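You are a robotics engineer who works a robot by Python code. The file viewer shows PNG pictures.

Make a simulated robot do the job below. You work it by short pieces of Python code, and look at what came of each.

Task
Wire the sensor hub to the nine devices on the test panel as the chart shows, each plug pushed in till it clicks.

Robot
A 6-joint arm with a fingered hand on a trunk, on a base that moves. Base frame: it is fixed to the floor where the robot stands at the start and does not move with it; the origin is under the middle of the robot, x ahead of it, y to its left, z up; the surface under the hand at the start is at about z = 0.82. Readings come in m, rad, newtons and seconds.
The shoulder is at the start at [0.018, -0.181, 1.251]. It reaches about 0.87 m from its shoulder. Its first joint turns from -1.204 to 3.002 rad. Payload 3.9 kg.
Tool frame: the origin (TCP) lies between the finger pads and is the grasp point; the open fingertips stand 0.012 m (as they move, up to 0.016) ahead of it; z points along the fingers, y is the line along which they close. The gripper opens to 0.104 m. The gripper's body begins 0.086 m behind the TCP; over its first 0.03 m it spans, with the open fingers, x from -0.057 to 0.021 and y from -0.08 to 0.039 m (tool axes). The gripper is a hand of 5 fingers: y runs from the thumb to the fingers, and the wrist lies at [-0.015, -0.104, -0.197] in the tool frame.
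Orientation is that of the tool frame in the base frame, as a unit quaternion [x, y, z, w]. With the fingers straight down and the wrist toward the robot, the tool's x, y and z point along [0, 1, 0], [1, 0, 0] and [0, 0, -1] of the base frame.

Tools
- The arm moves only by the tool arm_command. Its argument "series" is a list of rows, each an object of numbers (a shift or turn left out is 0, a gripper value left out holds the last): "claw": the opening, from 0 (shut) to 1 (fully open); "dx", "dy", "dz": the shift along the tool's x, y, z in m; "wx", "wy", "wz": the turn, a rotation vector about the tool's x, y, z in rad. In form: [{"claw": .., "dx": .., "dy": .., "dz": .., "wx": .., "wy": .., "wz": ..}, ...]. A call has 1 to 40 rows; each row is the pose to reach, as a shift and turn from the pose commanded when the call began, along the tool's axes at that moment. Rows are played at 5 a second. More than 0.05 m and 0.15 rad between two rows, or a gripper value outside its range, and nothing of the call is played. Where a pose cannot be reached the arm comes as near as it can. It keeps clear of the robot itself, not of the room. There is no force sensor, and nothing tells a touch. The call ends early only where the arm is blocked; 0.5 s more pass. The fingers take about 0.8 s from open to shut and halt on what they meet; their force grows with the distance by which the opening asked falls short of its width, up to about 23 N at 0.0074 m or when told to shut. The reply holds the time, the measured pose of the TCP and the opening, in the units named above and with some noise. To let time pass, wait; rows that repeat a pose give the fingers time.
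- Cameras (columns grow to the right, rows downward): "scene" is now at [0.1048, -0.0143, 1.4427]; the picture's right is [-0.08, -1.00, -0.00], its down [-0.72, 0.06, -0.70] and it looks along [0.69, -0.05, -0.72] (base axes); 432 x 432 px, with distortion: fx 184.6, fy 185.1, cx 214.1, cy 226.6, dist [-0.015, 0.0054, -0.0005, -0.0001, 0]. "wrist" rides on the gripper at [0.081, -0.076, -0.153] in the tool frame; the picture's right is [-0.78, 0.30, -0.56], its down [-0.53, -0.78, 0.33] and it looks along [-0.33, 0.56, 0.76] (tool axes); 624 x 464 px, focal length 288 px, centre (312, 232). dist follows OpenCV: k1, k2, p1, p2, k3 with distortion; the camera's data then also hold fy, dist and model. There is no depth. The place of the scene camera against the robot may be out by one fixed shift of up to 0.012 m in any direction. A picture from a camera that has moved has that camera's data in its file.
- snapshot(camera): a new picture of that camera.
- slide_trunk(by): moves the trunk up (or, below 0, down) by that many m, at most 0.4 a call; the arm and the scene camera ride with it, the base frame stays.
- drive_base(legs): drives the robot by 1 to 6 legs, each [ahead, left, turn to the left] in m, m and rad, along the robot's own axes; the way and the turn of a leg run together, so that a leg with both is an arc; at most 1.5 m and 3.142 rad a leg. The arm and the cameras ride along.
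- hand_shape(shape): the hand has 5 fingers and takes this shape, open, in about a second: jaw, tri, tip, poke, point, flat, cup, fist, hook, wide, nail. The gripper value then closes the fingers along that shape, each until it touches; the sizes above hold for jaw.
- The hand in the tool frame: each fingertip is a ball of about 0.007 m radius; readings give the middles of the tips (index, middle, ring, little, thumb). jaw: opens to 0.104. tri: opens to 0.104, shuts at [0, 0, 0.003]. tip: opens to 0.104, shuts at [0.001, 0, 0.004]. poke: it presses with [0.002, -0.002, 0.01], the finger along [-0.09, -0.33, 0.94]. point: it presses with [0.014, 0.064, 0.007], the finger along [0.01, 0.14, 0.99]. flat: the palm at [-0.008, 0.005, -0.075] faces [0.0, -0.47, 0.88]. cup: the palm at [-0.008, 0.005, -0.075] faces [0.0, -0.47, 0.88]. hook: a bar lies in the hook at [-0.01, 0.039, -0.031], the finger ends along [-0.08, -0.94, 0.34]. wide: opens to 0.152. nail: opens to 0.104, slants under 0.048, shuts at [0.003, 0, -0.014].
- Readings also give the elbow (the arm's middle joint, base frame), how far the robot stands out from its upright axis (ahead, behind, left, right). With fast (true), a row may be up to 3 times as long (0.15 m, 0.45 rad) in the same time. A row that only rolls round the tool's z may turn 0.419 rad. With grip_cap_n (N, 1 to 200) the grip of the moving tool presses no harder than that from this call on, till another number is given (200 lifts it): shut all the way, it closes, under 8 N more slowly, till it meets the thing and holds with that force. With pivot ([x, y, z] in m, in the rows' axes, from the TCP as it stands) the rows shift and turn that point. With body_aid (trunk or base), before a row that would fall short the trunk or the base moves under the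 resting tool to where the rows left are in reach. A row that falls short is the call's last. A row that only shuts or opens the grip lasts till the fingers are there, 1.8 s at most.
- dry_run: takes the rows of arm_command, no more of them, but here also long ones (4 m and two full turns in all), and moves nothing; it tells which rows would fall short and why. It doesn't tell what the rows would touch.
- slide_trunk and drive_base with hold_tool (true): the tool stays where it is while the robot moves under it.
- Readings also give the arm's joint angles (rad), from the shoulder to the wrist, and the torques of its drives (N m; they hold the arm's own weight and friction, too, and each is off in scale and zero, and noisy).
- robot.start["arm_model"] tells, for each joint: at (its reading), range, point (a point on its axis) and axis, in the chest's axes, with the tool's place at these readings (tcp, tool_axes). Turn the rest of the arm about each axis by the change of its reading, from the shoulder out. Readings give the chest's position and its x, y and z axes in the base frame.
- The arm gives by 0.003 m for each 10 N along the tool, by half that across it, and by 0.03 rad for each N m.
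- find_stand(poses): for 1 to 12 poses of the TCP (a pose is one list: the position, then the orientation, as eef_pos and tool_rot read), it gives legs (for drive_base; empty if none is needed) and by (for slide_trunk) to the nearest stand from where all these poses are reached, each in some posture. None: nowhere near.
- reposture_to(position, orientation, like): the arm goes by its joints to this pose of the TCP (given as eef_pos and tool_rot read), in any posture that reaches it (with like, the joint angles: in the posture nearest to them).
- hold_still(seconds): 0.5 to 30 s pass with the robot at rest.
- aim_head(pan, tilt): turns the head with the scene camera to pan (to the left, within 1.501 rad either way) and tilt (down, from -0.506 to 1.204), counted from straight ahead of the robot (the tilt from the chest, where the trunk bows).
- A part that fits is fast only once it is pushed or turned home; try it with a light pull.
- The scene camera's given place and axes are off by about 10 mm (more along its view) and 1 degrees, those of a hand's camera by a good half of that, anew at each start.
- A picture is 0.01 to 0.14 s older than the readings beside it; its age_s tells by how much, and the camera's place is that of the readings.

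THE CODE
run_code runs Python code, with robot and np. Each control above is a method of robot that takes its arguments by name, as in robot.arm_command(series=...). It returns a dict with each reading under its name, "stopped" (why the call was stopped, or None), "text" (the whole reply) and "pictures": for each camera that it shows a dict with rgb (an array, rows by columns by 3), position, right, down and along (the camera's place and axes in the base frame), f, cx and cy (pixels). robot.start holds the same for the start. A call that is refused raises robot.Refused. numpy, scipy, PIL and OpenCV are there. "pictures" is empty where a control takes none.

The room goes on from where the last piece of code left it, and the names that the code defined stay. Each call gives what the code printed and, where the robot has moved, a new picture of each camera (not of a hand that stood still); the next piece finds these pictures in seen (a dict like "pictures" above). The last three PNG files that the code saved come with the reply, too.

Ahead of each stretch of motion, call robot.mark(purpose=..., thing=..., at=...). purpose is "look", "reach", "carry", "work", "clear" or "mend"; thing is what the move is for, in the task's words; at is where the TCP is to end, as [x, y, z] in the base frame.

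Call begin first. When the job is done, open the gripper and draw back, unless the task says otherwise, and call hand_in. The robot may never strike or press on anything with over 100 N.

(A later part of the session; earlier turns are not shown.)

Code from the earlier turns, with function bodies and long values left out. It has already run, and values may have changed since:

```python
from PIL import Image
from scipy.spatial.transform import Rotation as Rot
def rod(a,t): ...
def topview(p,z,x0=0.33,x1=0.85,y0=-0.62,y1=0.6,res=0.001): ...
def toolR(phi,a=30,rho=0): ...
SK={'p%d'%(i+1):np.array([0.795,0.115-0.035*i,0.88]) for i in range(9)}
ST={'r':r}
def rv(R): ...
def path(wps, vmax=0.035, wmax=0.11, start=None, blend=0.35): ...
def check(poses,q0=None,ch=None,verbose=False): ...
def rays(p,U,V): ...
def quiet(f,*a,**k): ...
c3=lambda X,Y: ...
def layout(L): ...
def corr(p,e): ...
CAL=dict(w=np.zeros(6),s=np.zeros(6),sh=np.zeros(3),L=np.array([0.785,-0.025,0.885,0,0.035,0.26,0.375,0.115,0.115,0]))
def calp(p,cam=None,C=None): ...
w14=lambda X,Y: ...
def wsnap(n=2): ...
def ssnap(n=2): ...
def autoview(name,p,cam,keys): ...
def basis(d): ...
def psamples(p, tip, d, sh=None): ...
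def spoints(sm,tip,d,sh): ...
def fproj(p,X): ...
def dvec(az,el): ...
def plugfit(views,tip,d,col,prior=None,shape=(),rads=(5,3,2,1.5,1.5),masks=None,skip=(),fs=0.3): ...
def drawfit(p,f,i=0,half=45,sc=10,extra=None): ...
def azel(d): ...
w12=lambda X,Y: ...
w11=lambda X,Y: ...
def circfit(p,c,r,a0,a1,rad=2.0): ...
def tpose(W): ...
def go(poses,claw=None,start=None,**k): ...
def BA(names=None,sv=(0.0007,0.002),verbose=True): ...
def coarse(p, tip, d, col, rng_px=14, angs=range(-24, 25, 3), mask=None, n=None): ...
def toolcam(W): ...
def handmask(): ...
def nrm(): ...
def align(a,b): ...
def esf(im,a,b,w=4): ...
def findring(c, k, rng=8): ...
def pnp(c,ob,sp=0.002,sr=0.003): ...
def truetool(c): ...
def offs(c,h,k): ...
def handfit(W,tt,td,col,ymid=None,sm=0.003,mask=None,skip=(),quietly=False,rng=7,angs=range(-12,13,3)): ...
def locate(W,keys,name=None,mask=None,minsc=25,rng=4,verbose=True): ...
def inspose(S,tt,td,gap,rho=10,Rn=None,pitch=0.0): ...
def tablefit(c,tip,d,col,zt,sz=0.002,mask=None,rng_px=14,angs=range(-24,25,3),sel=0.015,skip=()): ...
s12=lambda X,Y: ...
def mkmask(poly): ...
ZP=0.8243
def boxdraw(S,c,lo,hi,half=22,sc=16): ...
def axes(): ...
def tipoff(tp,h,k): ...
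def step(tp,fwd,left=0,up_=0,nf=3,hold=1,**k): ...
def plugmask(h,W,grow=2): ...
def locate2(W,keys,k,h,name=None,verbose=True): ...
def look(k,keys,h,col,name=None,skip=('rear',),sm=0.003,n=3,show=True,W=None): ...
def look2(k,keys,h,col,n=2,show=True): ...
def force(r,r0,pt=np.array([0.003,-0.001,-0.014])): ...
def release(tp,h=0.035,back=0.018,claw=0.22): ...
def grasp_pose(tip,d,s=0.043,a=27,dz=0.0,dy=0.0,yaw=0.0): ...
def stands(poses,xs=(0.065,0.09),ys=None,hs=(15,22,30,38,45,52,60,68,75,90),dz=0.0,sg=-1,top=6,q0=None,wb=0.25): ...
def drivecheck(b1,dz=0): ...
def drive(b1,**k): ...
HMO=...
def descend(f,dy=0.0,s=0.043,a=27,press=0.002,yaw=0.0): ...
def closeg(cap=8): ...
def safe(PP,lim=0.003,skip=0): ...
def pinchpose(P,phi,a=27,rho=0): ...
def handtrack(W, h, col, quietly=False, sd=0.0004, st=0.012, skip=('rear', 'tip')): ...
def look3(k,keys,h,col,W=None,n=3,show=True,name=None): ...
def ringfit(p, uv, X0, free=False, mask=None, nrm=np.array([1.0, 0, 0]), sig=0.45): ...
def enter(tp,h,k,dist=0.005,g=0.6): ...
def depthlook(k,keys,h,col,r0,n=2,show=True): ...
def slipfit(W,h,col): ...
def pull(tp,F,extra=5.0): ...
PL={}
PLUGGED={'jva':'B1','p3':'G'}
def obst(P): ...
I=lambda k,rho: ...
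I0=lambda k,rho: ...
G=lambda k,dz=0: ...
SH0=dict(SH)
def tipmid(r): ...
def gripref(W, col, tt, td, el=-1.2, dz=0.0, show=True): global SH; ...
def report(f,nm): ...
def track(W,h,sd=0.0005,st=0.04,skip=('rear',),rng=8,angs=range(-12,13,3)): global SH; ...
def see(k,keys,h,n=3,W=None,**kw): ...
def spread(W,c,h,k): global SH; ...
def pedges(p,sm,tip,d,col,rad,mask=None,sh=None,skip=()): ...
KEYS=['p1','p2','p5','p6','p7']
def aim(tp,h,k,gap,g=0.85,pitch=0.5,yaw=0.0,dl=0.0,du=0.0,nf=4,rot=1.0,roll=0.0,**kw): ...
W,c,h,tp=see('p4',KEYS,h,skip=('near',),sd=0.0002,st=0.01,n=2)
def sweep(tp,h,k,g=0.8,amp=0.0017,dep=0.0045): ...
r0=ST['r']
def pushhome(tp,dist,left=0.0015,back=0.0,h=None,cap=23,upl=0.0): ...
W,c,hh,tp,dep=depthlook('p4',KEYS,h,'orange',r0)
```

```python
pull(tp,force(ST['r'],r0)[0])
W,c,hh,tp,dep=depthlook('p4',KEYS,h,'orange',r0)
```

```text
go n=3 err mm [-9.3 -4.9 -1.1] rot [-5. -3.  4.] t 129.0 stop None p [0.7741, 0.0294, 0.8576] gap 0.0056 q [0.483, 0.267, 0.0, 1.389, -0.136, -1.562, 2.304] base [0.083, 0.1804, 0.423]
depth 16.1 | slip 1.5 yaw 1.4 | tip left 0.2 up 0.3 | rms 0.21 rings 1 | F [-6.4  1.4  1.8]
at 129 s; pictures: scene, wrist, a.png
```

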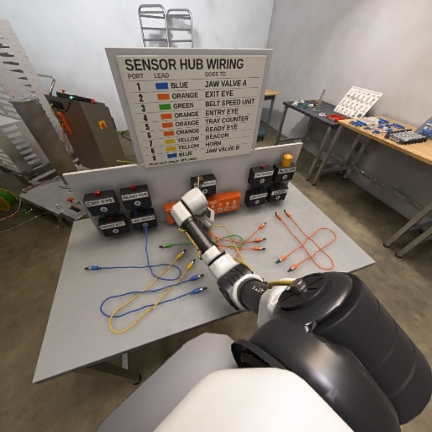

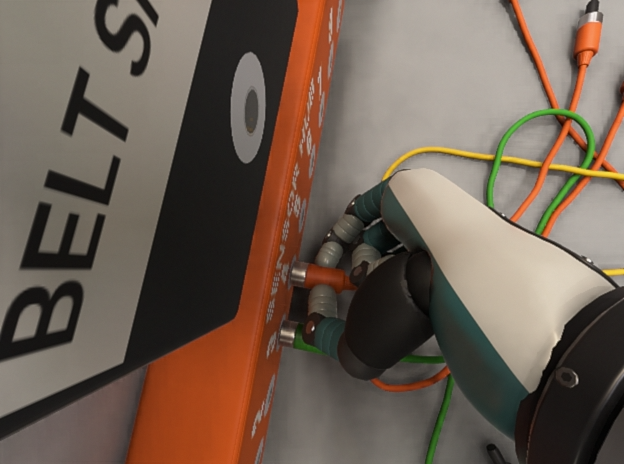

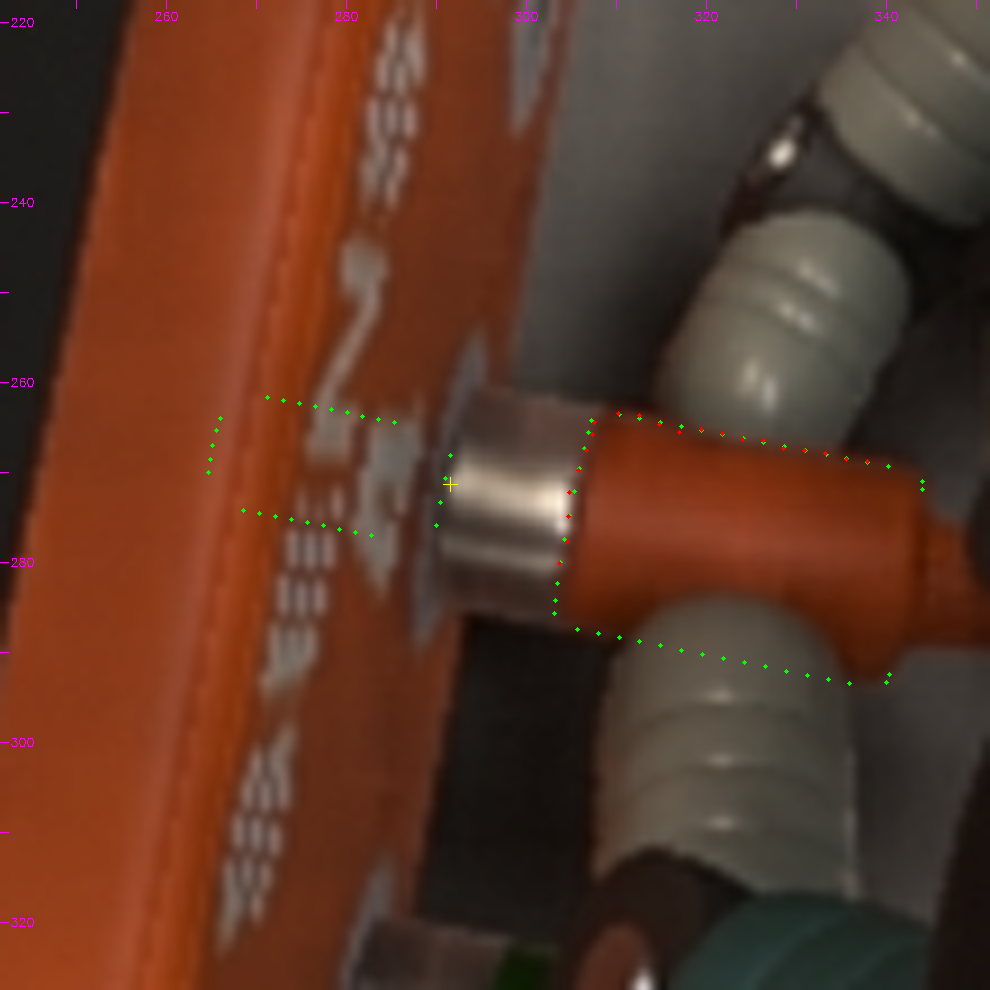

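```python
r=release(tp);PLUGGED['p4']='OD'
W=wsnap(2);c=locate(W,['p1','p2','p5','p6','p7','belt'],mask=HMO);tp=truetool(c);Image.fromarray(W['rgb']).save('b.png')
A_=30
hov=grasp_pose(*PL['OAa'],s=0.040,a=A_,dz=0.03)
robot.mark(purpose='reach',thing='second orange lead',at=hov[0].tolist())
PP=path([pinchpose([0.70,-0.06,0.915],0,29,15),(hov[0]+[-0.005,0.04,0.035],hov[1]),hov],start=tp);safe(PP);go(PP,claw=0.22,start=tp)
W=wsnap(2);c=locate(W,['jvb','tray','horn','beacon'],mask=HMO)
SH=dict(SH0);f=tablefit(c,*PL['OAa'],'orange',ZP,0.001,mask=HMO,rng_px=12,angs=range(-9,10,3),skip=('rear',))
Image.fromarray(drawfit(c,f,0,55,9)).save('a.png')
```

```text
go n=5 err mm [ 3.8 -2.5 -0.4] rot [ 2. -1. -3.] t 130.6 stop None p [0.7486, 0.0119, 0.8881] gap 0.0236 q [0.419, 0.326, 0.0, 1.58, -0.075, -1.695, 2.304] base [0.0827, 0.1804, 0.423]
rings {'p1': 0.01, 'p2': 0.04, 'p5': 0.12, 'p6': 0.09, 'p7': 0.11, 'belt': 0.02} e [ 0.5 -1.2  1.9 -0.6  0.6  2.4]
{'ok': True, 'marg': np.float64(0.26), 'step': np.float64(0.11), 'arm': np.float64(0.092), 'hand': np.float64(0.033), 'q': array([-0.21,  1.06,  0.  ,  1.28,  0.26, -1.  ,  2.32])}
go n=14 err mm [ 1.9 -3.9 -0.7] rot [ 3. -5.  5.] t 133.9 stop None p [0.6981, -0.3625, 0.8454] gap 0.0236 q [-0.255, 1.084, 0.0, 1.337, 0.253, -1.025, 2.368] base [0.0828, 0.1804, 0.423]
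rings {'jvb': 0.01, 'horn': 0.01} e [ 0.5  0.1 -0.6 -0.8  0.5  1. ]
plug [ 0.7361 -0.3628  0.8247] z30 0.8251 [ 2.1 -0.9] n 52 rms 0.21 sc 2367 | in tool mid [-11.5   0.2  16.9] [ 0.857 -0.024  0.514]
at 134 s; pictures: scene, wrist, b.png, a.png
```

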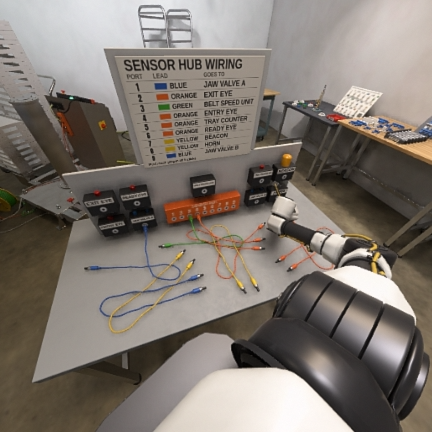

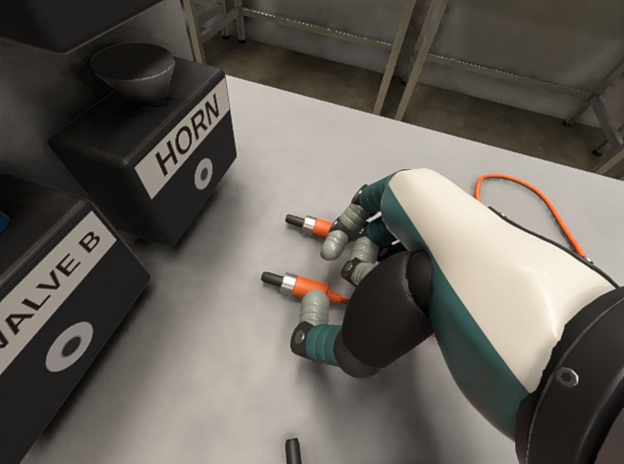

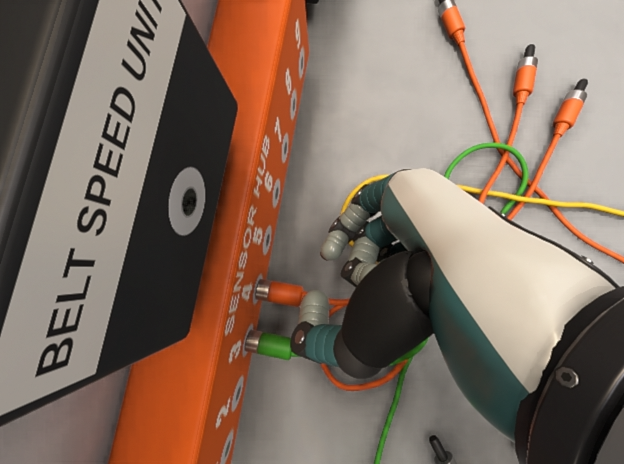

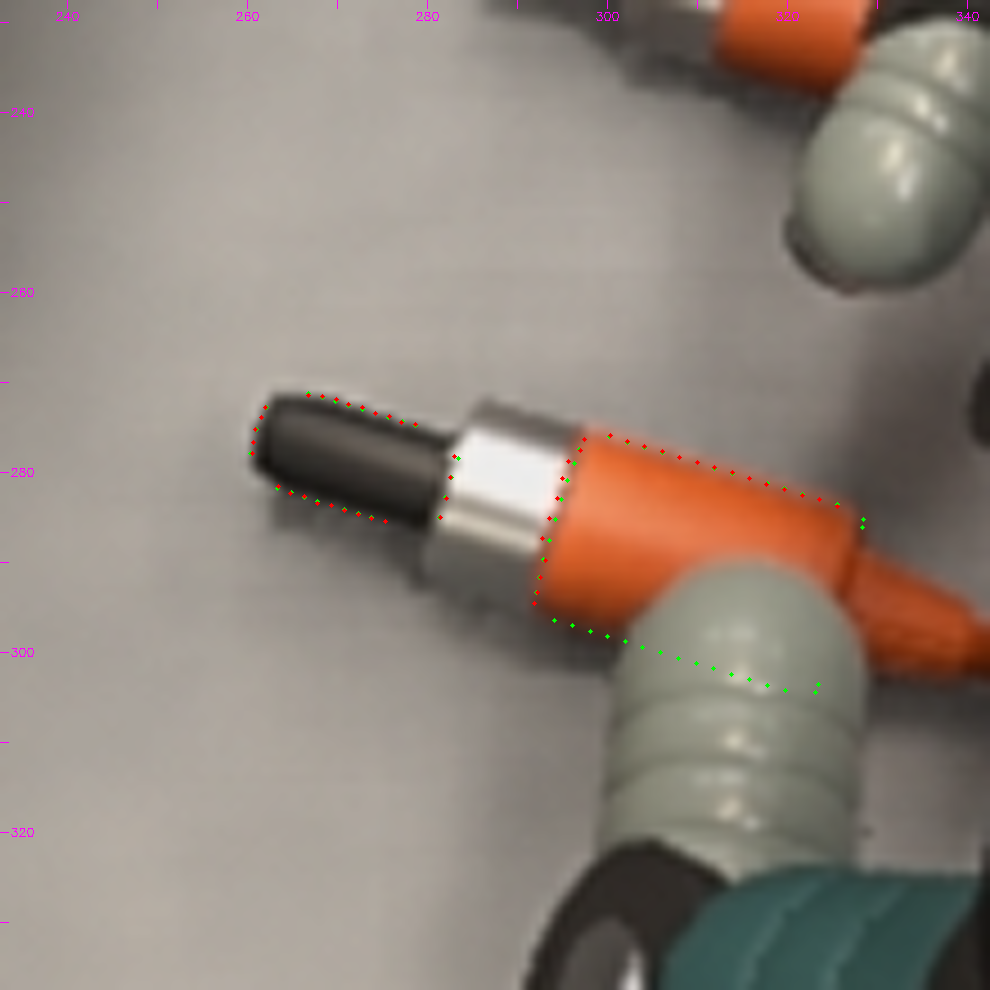

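```python
def pick(f,col,s=0.040,a=30,dy=0.0,yaw=0.0,press=0.002,el=None):
    ra=ST['r'];gp,gR=descend(f,s=s,a=a,dy=dy,yaw=yaw,press=press);print('  F',force(ST['r'],ra)[0]);closeg()
    W=wsnap(2);tp=truetool(calp(W));tt=gR.T@(f['tip']-gp)+[0,dy,0]
    hr=gripref(W,col,tt,gR.T@f['d'],el=np.degrees(f['d'][2]) if el is None else el);hr['sh']={k:0.3*hr['sh'][k]+0.7*SH0[k] for k in SH0};return hr,tp
f=tablefit(c,f['tip'],f['d'],'orange',ZP,0.0003,mask=HMO,rng_px=2,angs=range(-3,4,3),skip=('rear',))
hr,tp=pick(f,'orange',dy=-0.001)
```

```text
plug [ 0.7362 -0.3631  0.8241] z30 0.8244 [ 2.3 -0.6] n 52 rms 0.21 sc 2354 | in tool mid [-11.8   0.5  17.7] [ 0.86  -0.028  0.51 ]
go n=6 err mm [-1.3 -0.1 -1.2] rot [ 8. -3. -3.] t 135.4 stop None p [0.7013, -0.3654, 0.814] gap 0.0236 q [-0.152, 0.97, 0.0, 1.211, 0.161, -0.948, 2.276] base [0.0828, 0.1804, 0.423]
  tips [0.002, 0.0191, -0.0136] [0.0012, -0.0192, -0.0149] tq [5.18, 15.15, -0.37, 2.16, -0.79, -0.14, -0.04]
  F [-2.   2.5 -1.3]
closed gap 0.0102 [0.0032, 0.0125, -0.0136] [0.0021, -0.0131, -0.0152]
in hand tip [36.5 -1.4  6.7] mid [  2.7  -1.6 -10.6] yaw 0.3 tilt 27.2 n 54 rms 0.29 sd 0.57
ref tip [35.9 -0.4  8.5] s 40.2 axis-tips [-1.3 -1.7  2.2] yaw 2.2 tilt 30.9 n 53 rms 0.28 sd [0.12 0.19 0.34]
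  shape {'s1': 17.27, 's2': 25.73, 'rb': 7.36, 'rp': 3.95}
at 137 s; pictures: scene, wrist, a.png
```

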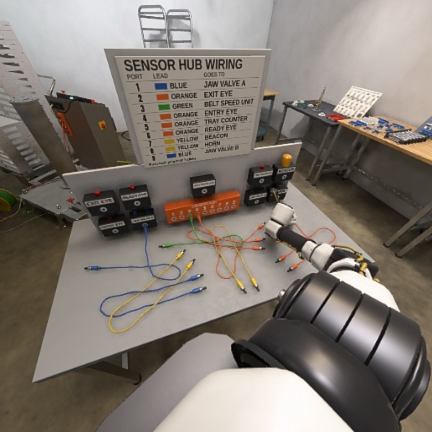

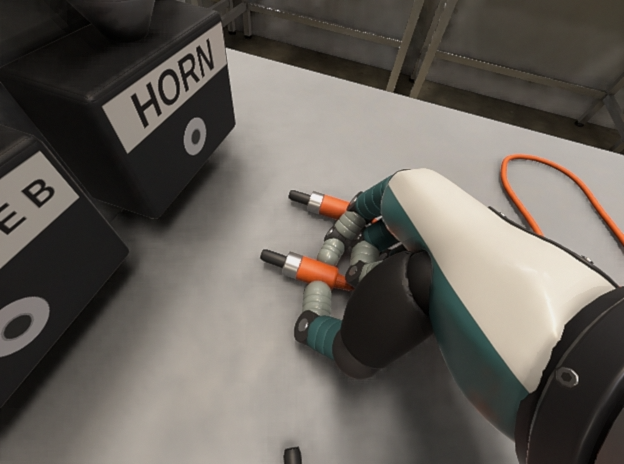

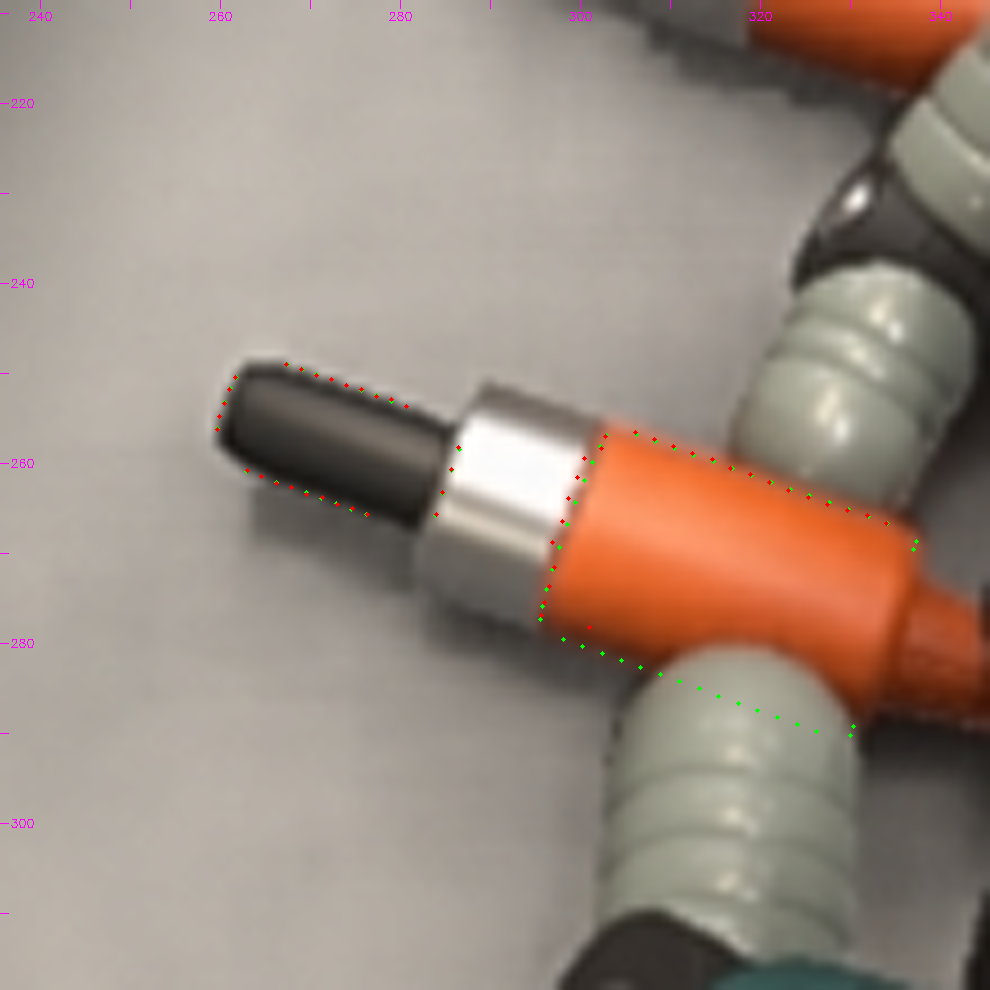

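```python
def predict(hr,dyaw=-7):
    td=hr['d'];nn=np.array([-td[2],0,td[0]])/np.hypot(td[0],td[2]);P=hr['tip']-0.04*td;y=np.radians(dyaw)
    d=np.array([td[0],0,td[2]]);d=d/np.linalg.norm(d)*np.cos(y)+np.array([0,np.sin(y),0]);return dict(hr,tip=P+0.04*d+[-0.001,0,0],d=d)
def prepose(k,hp,rho,gap=0.014,a=30):
    return inspose(SK[k],hp['tip'],hp['d'],gap,Rn=toolR(np.degrees(CAL['L'][3]),a,rho),pitch=0.5)
hp=predict(hr,-5);pre=prepose('p5',hp,25)
w1=(tp[0]+[-0.004,0.0,0.022],tp[1]);w2=pinchpose([0.665,-0.30,0.93],0,30,5);w3=pinchpose([0.665,-0.10,0.95],0,30,17)
PP=path([w1,w2,w3,(pre[0]+[-0.025,-0.003,0.012],pre[1]),pre],vmax=0.03,wmax=0.10,start=tp);print(len(PP));safe(PP,skip=1)
robot.mark(purpose='carry',thing='orange lead to hub port 5',at=pre[0].tolist())
go(PP[:2],start=tp) if False else None
r=go(PP,claw=0.0,start=tp,grip_cap_n=17);print(r['fingertips'][0],r['fingertips'][4])
KEYS=['p1','p2','p6','p7','p8','belt']
W,c,h,tp=see('p5',KEYS,hp,skip=('near','rear'),sd=0.0008,st=0.06,n=1)
```

```text
18
{'ok': False, 'marg': np.float64(0.0), 'step': np.float64(0.28), 'arm': np.float64(0.104), 'hand': np.float64(0.039), 'q': array([-1.14,  2.46,  0.  ,  1.74,  0.95, -0.52,  3.  ])}
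Traceback (most recent call last):
  File "code113", line 8, in <module>
    PP=path([w1,w2,w3,(pre[0]+[-0.025,-0.003,0.012],pre[1]),pre],vmax=0.03,wmax=0.10,start=tp);print(len(PP));safe(PP,skip=1)
                                                                                                              ~~~~^^^^^^^^^^^
  File "code71", line 4, in safe
    ck=check(PP[skip:]);print(ck);assert ck['ok'] and ck['marg']>0.05 and ck['step']<0.45 and ck['arm']>0.02 and ck['hand']>lim;return ck
                                         ^^^^^^^^^^^^^^^^^^^^^^^^^^^^^^^^^^^^^^^^^^^^^^^^^^^^^^^^^^^^^^^^^^^^^^^^^^^^^^^^^^^^^^
AssertionError
at 137 s; pictures: none, as the robot has not moved
```

```python
check(PP,verbose=True)
w2=pinchpose([0.69,-0.30,0.89],0,30,5);w3=pinchpose([0.69,-0.12,0.915],0,30,17)
PP=path([w1,w2,w3,(pre[0]+[-0.02,-0.003,0.01],pre[1]),pre],vmax=0.03,wmax=0.10,start=tp);print(check(PP,verbose=True))
```

```text
True [ 0.698 -0.367  0.828] [-0.18  1.01  0.    1.23  0.2  -0.95  2.29] [0.646 0.045 0.077 0.016]
True [ 0.692 -0.354  0.852] [-0.34  1.14  0.    1.38  0.31 -1.    2.43] [0.573 0.16  0.104 0.04 ]
False [ 0.684 -0.337  0.874] [-0.61  1.39  0.    1.53  0.45 -0.97  2.71] [0.291 0.281 0.13  0.059]
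False [ 0.677 -0.319  0.896] [-0.55  1.33  0.    1.68  0.49 -1.11  2.68] [0.326 0.148 0.134 0.048]
False [ 0.671 -0.299  0.913] [-0.51  1.33  0.    1.78  0.53 -1.22  2.67] [0.328 0.106 0.151 0.058]
False [ 0.669 -0.273  0.922] [-0.47  1.33  0.    1.85  0.55 -1.29  2.69] [0.312 0.074 0.166 0.07 ]
False [ 0.669 -0.245  0.926] [-0.44  1.33  0.    1.9   0.56 -1.33  2.71] [0.289 0.049 0.178 0.082]
False [ 0.669 -0.216  0.929] [-0.41  1.33  0.    1.94  0.56 -1.37  2.74] [0.257 0.046 0.188 0.093]
False [ 0.669 -0.186  0.932] [-0.36  1.3   0.    1.98  0.56 -1.44  2.74] [0.26  0.067 0.191 0.102]
False [ 0.669 -0.157  0.934] [-0.37  1.35  0.    2.01  0.58 -1.43  2.81] [0.195 0.065 0.193 0.116]
False [ 0.669 -0.128  0.937] [-0.54  1.62  0.    2.07  0.7  -1.26  3.  ] [0.    0.273 0.196 0.119]
False [ 0.673 -0.102  0.933] [-0.66  1.82  0.    2.08  0.76 -1.13  3.  ] [0.    0.199 0.191 0.117]
False [ 0.68  -0.079  0.922] [-0.77  1.99  0.    2.06  0.8  -0.99  3.  ] [0.    0.168 0.181 0.107]
False [ 0.691 -0.058  0.905] [-0.87  2.14  0.    2.    0.82 -0.85  3.  ] [0.    0.146 0.166 0.092]
False [ 0.702 -0.037  0.888] [-0.97  2.26  0.    1.94  0.84 -0.73  3.  ] [0.    0.121 0.15  0.073]
False [ 0.714 -0.017  0.87 ] [-1.05  2.36  0.    1.87  0.87 -0.63  3.  ] [0.    0.105 0.135 0.055]
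False [ 0.731 -0.011  0.86 ] [-1.11  2.43  0.    1.78  0.91 -0.56  3.  ] [0.    0.084 0.116 0.044]
False [ 0.74  -0.01   0.856] [-1.14  2.46  0.    1.74  0.95 -0.52  3.  ] [0.    0.045 0.107 0.039]
True [ 0.698 -0.367  0.828] [-0.18  1.01  0.    1.23  0.2  -0.95  2.28] [0.646 0.045 0.077 0.016]
True [ 0.696 -0.35   0.847] [-0.27  1.09  0.    1.36  0.28 -1.01  2.37] [0.627 0.133 0.1   0.035]
True [ 0.695 -0.326  0.864] [-0.35  1.17  0.    1.48  0.36 -1.08  2.47] [0.532 0.12  0.121 0.051]
True [ 0.694 -0.3    0.877] [-0.41  1.25  0.    1.58  0.43 -1.12  2.57] [0.436 0.101 0.14  0.063]
True [ 0.694 -0.273  0.884] [-0.39  1.26  0.    1.66  0.45 -1.18  2.59] [0.408 0.074 0.151 0.069]
True [ 0.694 -0.244  0.888] [-0.31  1.19  0.    1.71  0.43 -1.27  2.56] [0.443 0.088 0.158 0.073]
True [ 0.694 -0.215  0.892] [-0.23  1.11  0.    1.76  0.41 -1.36  2.52] [0.486 0.091 0.166 0.076]
True [ 0.694 -0.186  0.896] [-0.15  1.03  0.    1.79  0.37 -1.45  2.47] [0.53  0.089 0.168 0.079]
True [ 0.694 -0.158  0.9  ] [-0.07  0.93  0.    1.83  0.33 -1.53  2.43] [0.475 0.092 0.164 0.082]
True [ 0.695 -0.129  0.901] [ 0.01  0.83  0.    1.84  0.27 -1.61  2.38] [0.402 0.107 0.153 0.082]
True [ 0.699 -0.102  0.897] [ 0.09  0.71  0.    1.82  0.19 -1.66  2.33] [0.351 0.116 0.13  0.077]
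True [ 0.705 -0.075  0.889] [ 0.17  0.6   0.    1.78  0.11 -1.68  2.29] [0.329 0.113 0.11  0.068]
True [ 0.712 -0.048  0.879] [ 0.23  0.5   0.    1.72  0.04 -1.68  2.28] [0.327 0.099 0.097 0.057]
True [ 0.718 -0.022  0.869] [ 0.28  0.41  0.    1.67 -0.01 -1.67  2.27] [0.336 0.086 0.088 0.046]
True [ 0.731 -0.012  0.86 ] [ 0.33  0.38  0.    1.58 -0.04 -1.63  2.26] [0.373 0.081 0.087 0.037]
True [ 0.74  -0.01   0.856] [ 0.35  0.37  0.    1.53 -0.05 -1.61  2.25] [0.401 0.053 0.089 0.033]
{'ok': True, 'marg': np.float64(0.33), 'step': np.float64(0.13), 'arm': np.float64(0.077), 'hand': np.float64(0.016), 'q': array([ 0.35,  0.37,  0.  ,  1.53, -0.05, -1.61,  2.25])}
at 137 s; pictures: none, as the robot has not moved
```

```python
safe(PP,skip=1)
robot.mark(purpose='carry',thing='orange lead to hub port 5',at=pre[0].tolist())
r=go(PP,claw=0.0,start=tp,grip_cap_n=17);print(r['fingertips'][0],r['fingertips'][4])
KEYS=['p1','p2','p6','p7','p8','belt']
W,c,h,tp=see('p5',KEYS,hp,skip=('near','rear'),sd=0.0008,st=0.06,n=1)
```

```text
{'ok': True, 'marg': np.float64(0.33), 'step': np.float64(0.15), 'arm': np.float64(0.087), 'hand': np.float64(0.033), 'q': array([ 0.35,  0.37,  0.  ,  1.53, -0.05, -1.61,  2.25])}
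go n=16 err mm [ 0.9 -2.9 -2.7] rot [-3.  7. -1.] t 140.7 stop None p [0.7394, -0.0074, 0.8584] gap 0.0083 q [0.354, 0.356, 0.0, 1.559, -0.061, -1.634, 2.25] base [0.0828, 0.1804, 0.423]
[0.0021, 0.0099, -0.0135] [0.0015, -0.0124, -0.0153]
track tip [36.1 -4.5  7.1] s 40.6 axis-tips [-1.3 -0.7  2.3] yaw -3.6 tilt 28.4 n 52 rms 0.16 sd [0.14 0.19 0.39]
rings {'p2': 0.02, 'p6': 0.13, 'p7': 0.01, 'p8': 0.04, 'belt': 0.01, 'p5': 0.06} e [-0.5 -1.   1.6 -1.   3.1  1. ] sd z 0.1
tip vs p5: gap 14.5 left -1.4 up 1.9 | axis yaw -2.1 pitch 1.8
at 141 s; pictures: scene, wrist, a.png
```

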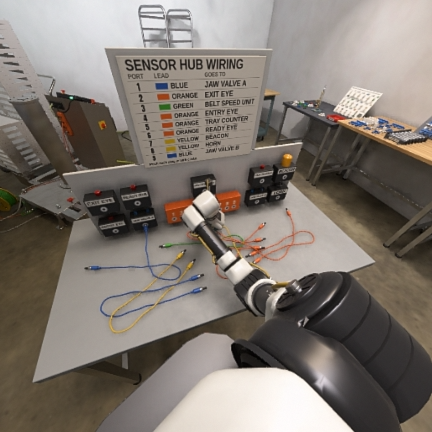

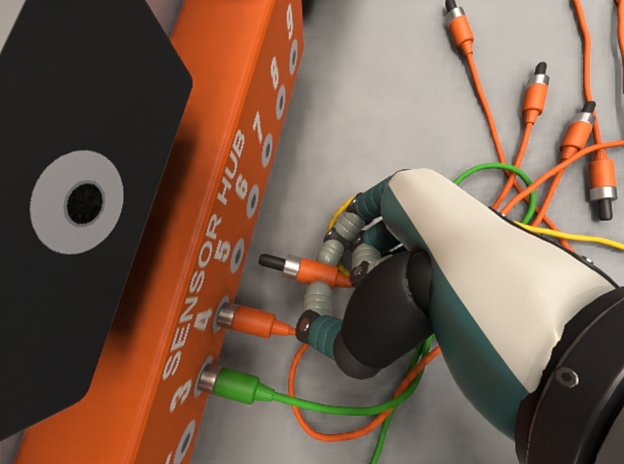

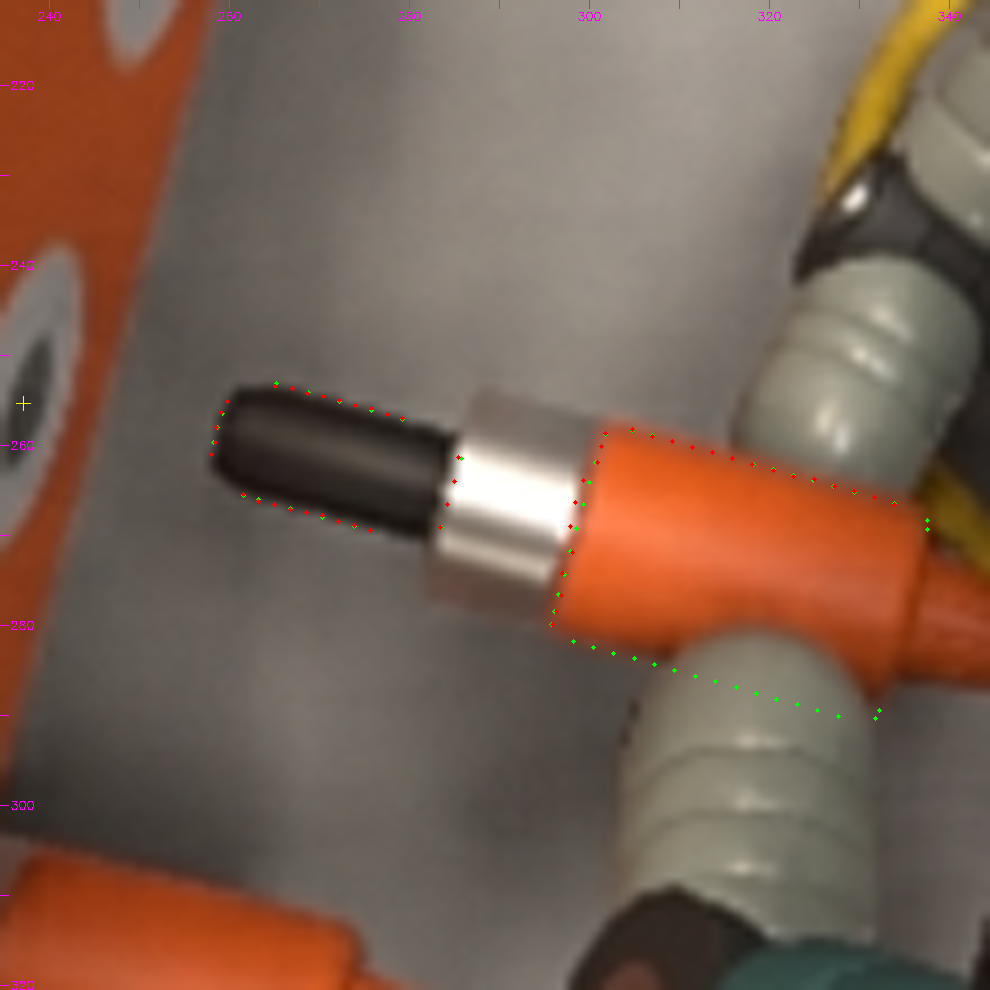

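```python
W,c,h,tp=see('p5',KEYS,h,skip=('near','rear'),sd=0.0008,st=0.06,n=2)
robot.mark(purpose='work',thing='orange plug into hub port 5',at=(tp[0]+0.03*nrm()).tolist())
aim(tp,h,'p5',0.0025,g=0.9,pitch=1.0,nf=3)
W,c,h,tp=see('p5',KEYS,h,skip=('near','rear'),sd=0.0002,st=0.01,n=2,rng=5,angs=range(-6,7,3))
```

```text
track tip [35.8 -5.1  7.8] s 40.6 axis-tips [-1.4 -0.7  2.4] yaw -4.4 tilt 29.3 n 52 rms 0.24 sd [0.14 0.2  0.39]
rings {'p2': 0.02, 'p6': 0.13, 'p7': 0.02, 'p8': 0.04, 'belt': 0.01, 'p5': 0.05} e [-0.7 -0.9  0.4 -0.2  1.9 -0.5] sd z 0.1
tip vs p5: gap 15.0 left -0.7 up 1.8 | axis yaw -1.0 pitch 1.4
min hand clear 0.028 seated 0.009
go n=4 err mm [-0.7 -3.3  0. ] rot [-1. -4. -3.] t 144.8 stop None p [0.7519, -0.0069, 0.8555] gap 0.0083 q [0.394, 0.354, 0.0, 1.496, -0.059, -1.604, 2.225] base [0.0827, 0.1804, 0.423]
  tips [0.0021, 0.0099, -0.0135] [0.0032, -0.0127, -0.0146]
track tip [35.6 -5.2  8.1] s 39.7 axis-tips [-1.5 -0.7  2.4] yaw -4.4 tilt 29.8 n 48 rms 0.26 sd [0.18 0.18 0.3 ]
rings {'p2': 0.03, 'p6': 0.14, 'p7': 0.14, 'p8': 0.04, 'belt': 0.01, 'p5': 0.06} e [ 1.1 -0.9  0.1 -1.   2.4 -0.5] sd z 0.1
tip vs p5: gap 1.4 left 0.7 up -0.3 | axis yaw -0.0 pitch 0.7
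at 145 s; pictures: scene, wrist, a.png
```

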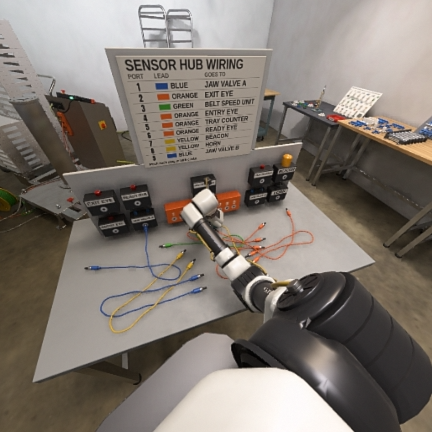

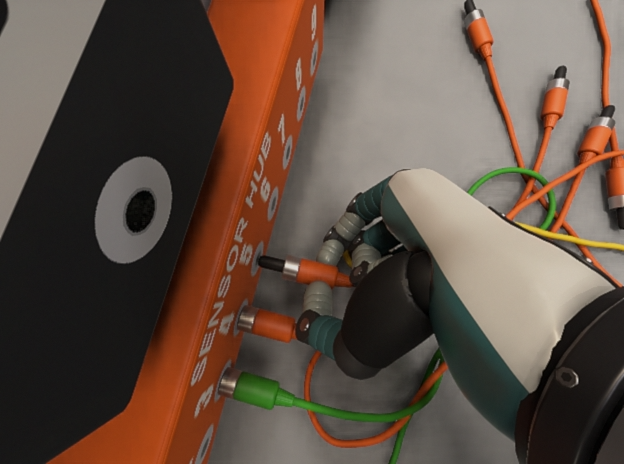

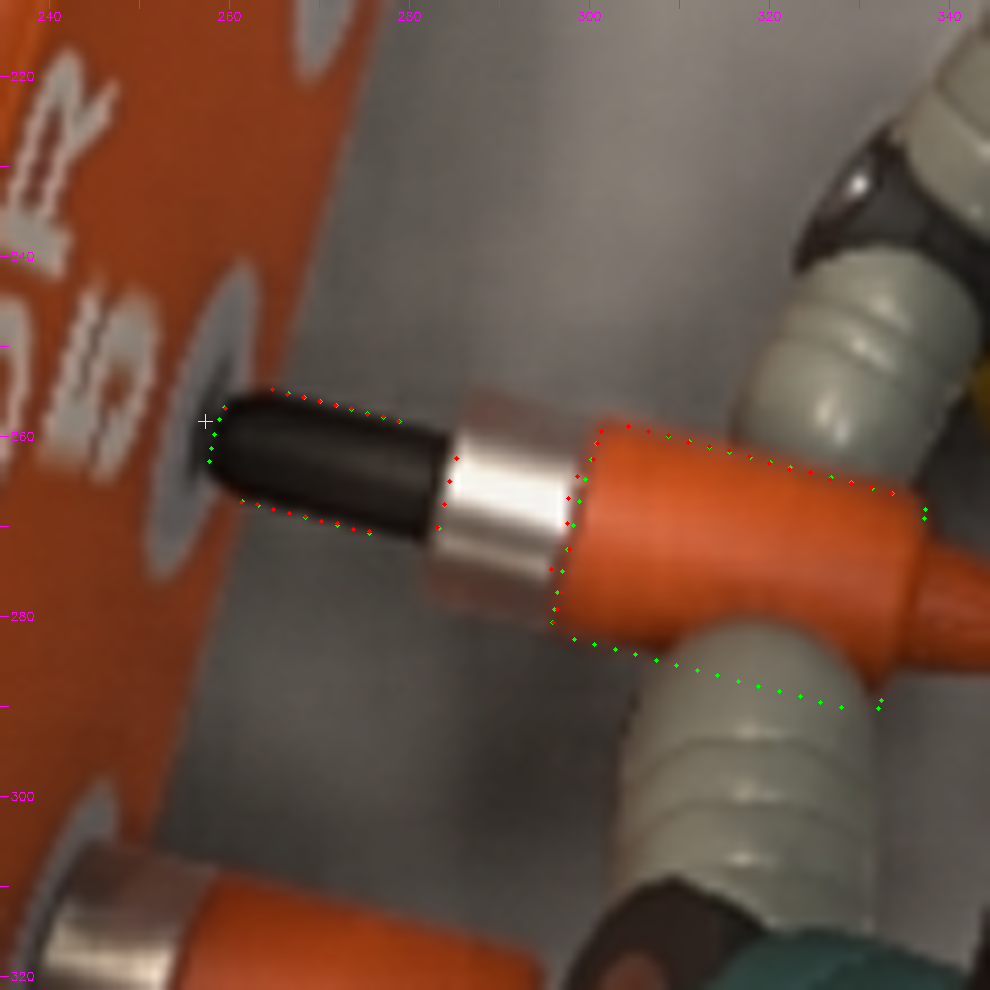

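```python
def insert(k,keys,h,tp,left=0.002,back=0.0,dist=0.0225):
    global r0;r0=ST['r'];sweep(tp,h,k);W,c,hh,tp,dep=depthlook(k,keys,h,h['col'],r0)
    F=force(ST['r'],r0)[0]
    if dep<0.0026 or F[0]>4.5: print('NOT IN');return W,c,hh,tp,dep
    pushhome(tp,dist+0.004-dep,left=left,back=back)
    if back: h['d']=rod(np.array([0,1.,0]),np.radians(-back))@h['d'];h['tip']=h['mid']+0.038*h['d']
    return depthlook(k,keys,h,h['col'],r0)
W,c,hh,tp,dep=insert('p5',KEYS,h,tp,back=2)
```

```text
go n=7 err mm [-0.7 -2.5 -1. ] rot [-2. -1.  0.] t 149.5 stop None p [0.7589, -0.0074, 0.8568] gap 0.0084 q [0.414, 0.354, 0.0, 1.47, -0.059, -1.595, 2.22] base [0.0827, 0.1804, 0.423]
  tips [0.0021, 0.0099, -0.0135] [0.0032, -0.0127, -0.0146]
depth 4.2 | slip 0.0 yaw 1.4 | tip left -1.0 up 0.4 | rms 0.40 rings 5 | F [1.2 0.5 1.4]
clear at seat 0.014
go n=10 err mm [ 8.7 -2.1  0.1] rot [6. 4. 3.] t 153.2 stop None p [0.7719, -0.0059, 0.8564] gap 0.0082 q [0.456, 0.339, 0.0, 1.386, -0.096, -1.538, 2.227] base [0.0827, 0.1804, 0.423]
  tips [0.0029, 0.0103, -0.0142] [0.0011, -0.0122, -0.0164]
depth 16.5 | slip 1.9 yaw 0.7 | tip left -0.3 up -1.2 | rms 0.25 rings 3 | F [14.8  1.4  0.3]
at 153 s; pictures: scene, wrist, a.png
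```

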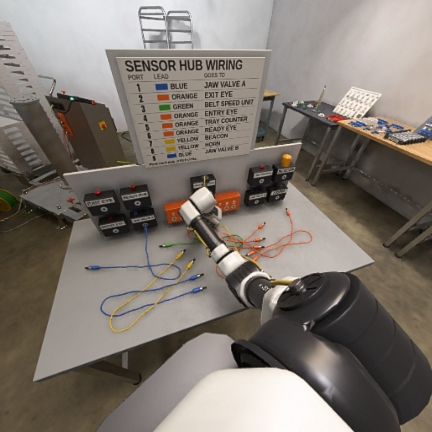

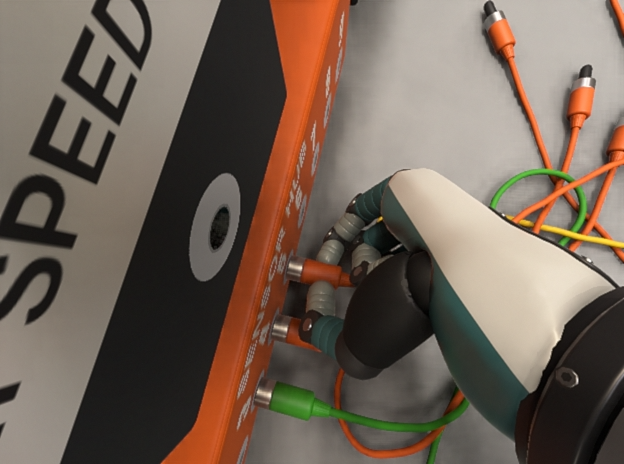

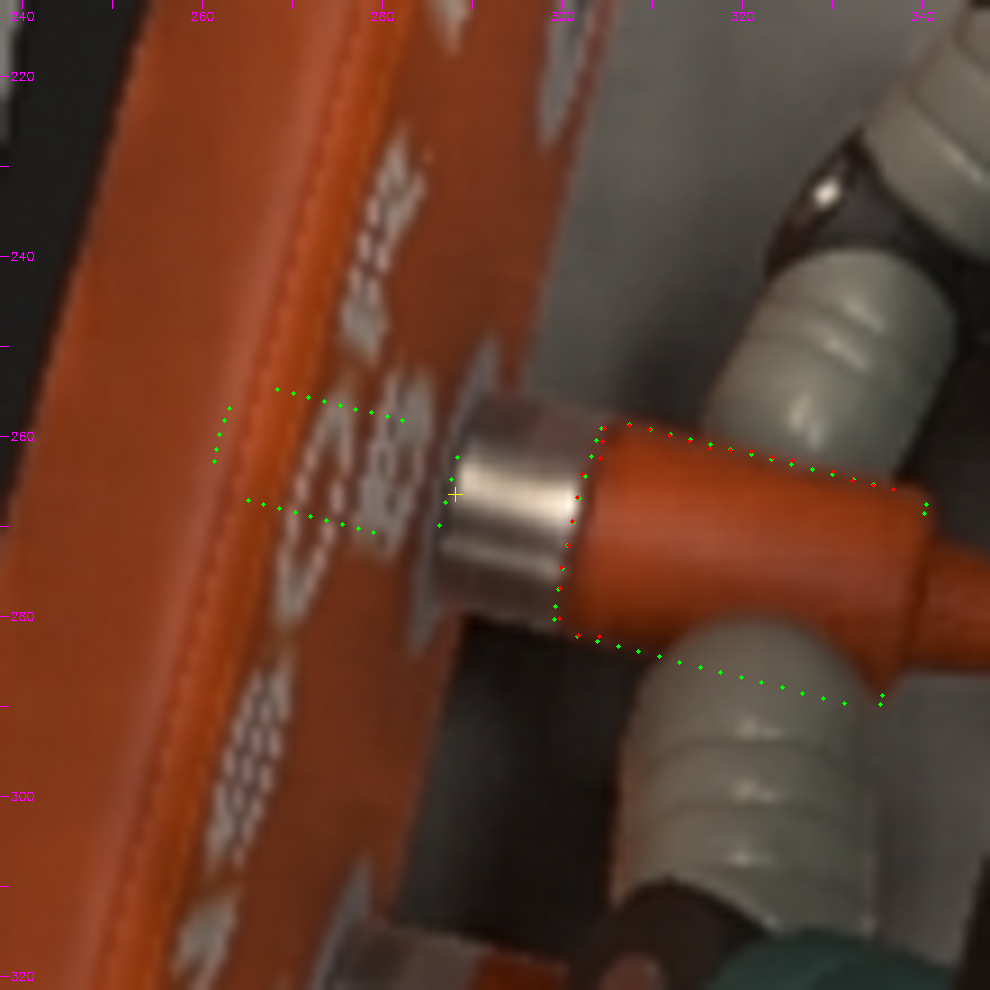

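```python
def finish(k,keys,h,tp,name,**kw):
    pull(tp,force(ST['r'],r0)[0]);W,c,hh,tp,dep=depthlook(k,keys,h,h['col'],r0);F=force(ST['r'],r0)[0]
    if dep>0.0148 and F[0]<-2.5:
        release(tp,**kw);PLUGGED[k]=name;print('HELD, released');W=wsnap(2);c=locate(W,[x for x in SK if x not in PLUGGED],mask=HMO);tp=truetool(c)
    else: print('CHECK')
    return W,c,tp
W,c,tp=finish('p5',KEYS,h,tp,'OA')
S=ssnap(3);Image.fromarray(topview(calp(S),0.822)).save('b.png')
Image.fromarray(topview(c,0.822,0.40,0.80,-0.36,0.2,0.0005)).save('c.png')
```

```text
go n=3 err mm [-10.2  -5.   -2.1] rot [-3. -2.  6.] t 154.1 stop None p [0.7713, -0.0051, 0.8572] gap 0.0082 q [0.435, 0.342, 0.0, 1.424, -0.093, -1.546, 2.232] base [0.083, 0.1804, 0.423]
depth 16.6 | slip -0.3 yaw 2.9 | tip left -0.9 up -1.5 | rms 0.35 rings 3 | F [-5.1  2.7  2.1]
go n=5 err mm [ 3.2 -3.3 -1.6] rot [ 1. -0.  1.] t 155.7 stop None p [0.7461, -0.0205, 0.8884] gap 0.0231 q [0.372, 0.41, 0.0, 1.6, -0.021, -1.669, 2.244] base [0.0828, 0.1804, 0.423]
HELD, released
rings {'p2': 0.01, 'p6': 0.02, 'p7': 0.01, 'p8': 0.0, 'p9': 0.01, 'belt': 0.01} e [ 1.  -0.9  0.5 -0.9  1.4 -0.7]
at 156 s; pictures: scene, wrist, a.png, b.png, c.png
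```

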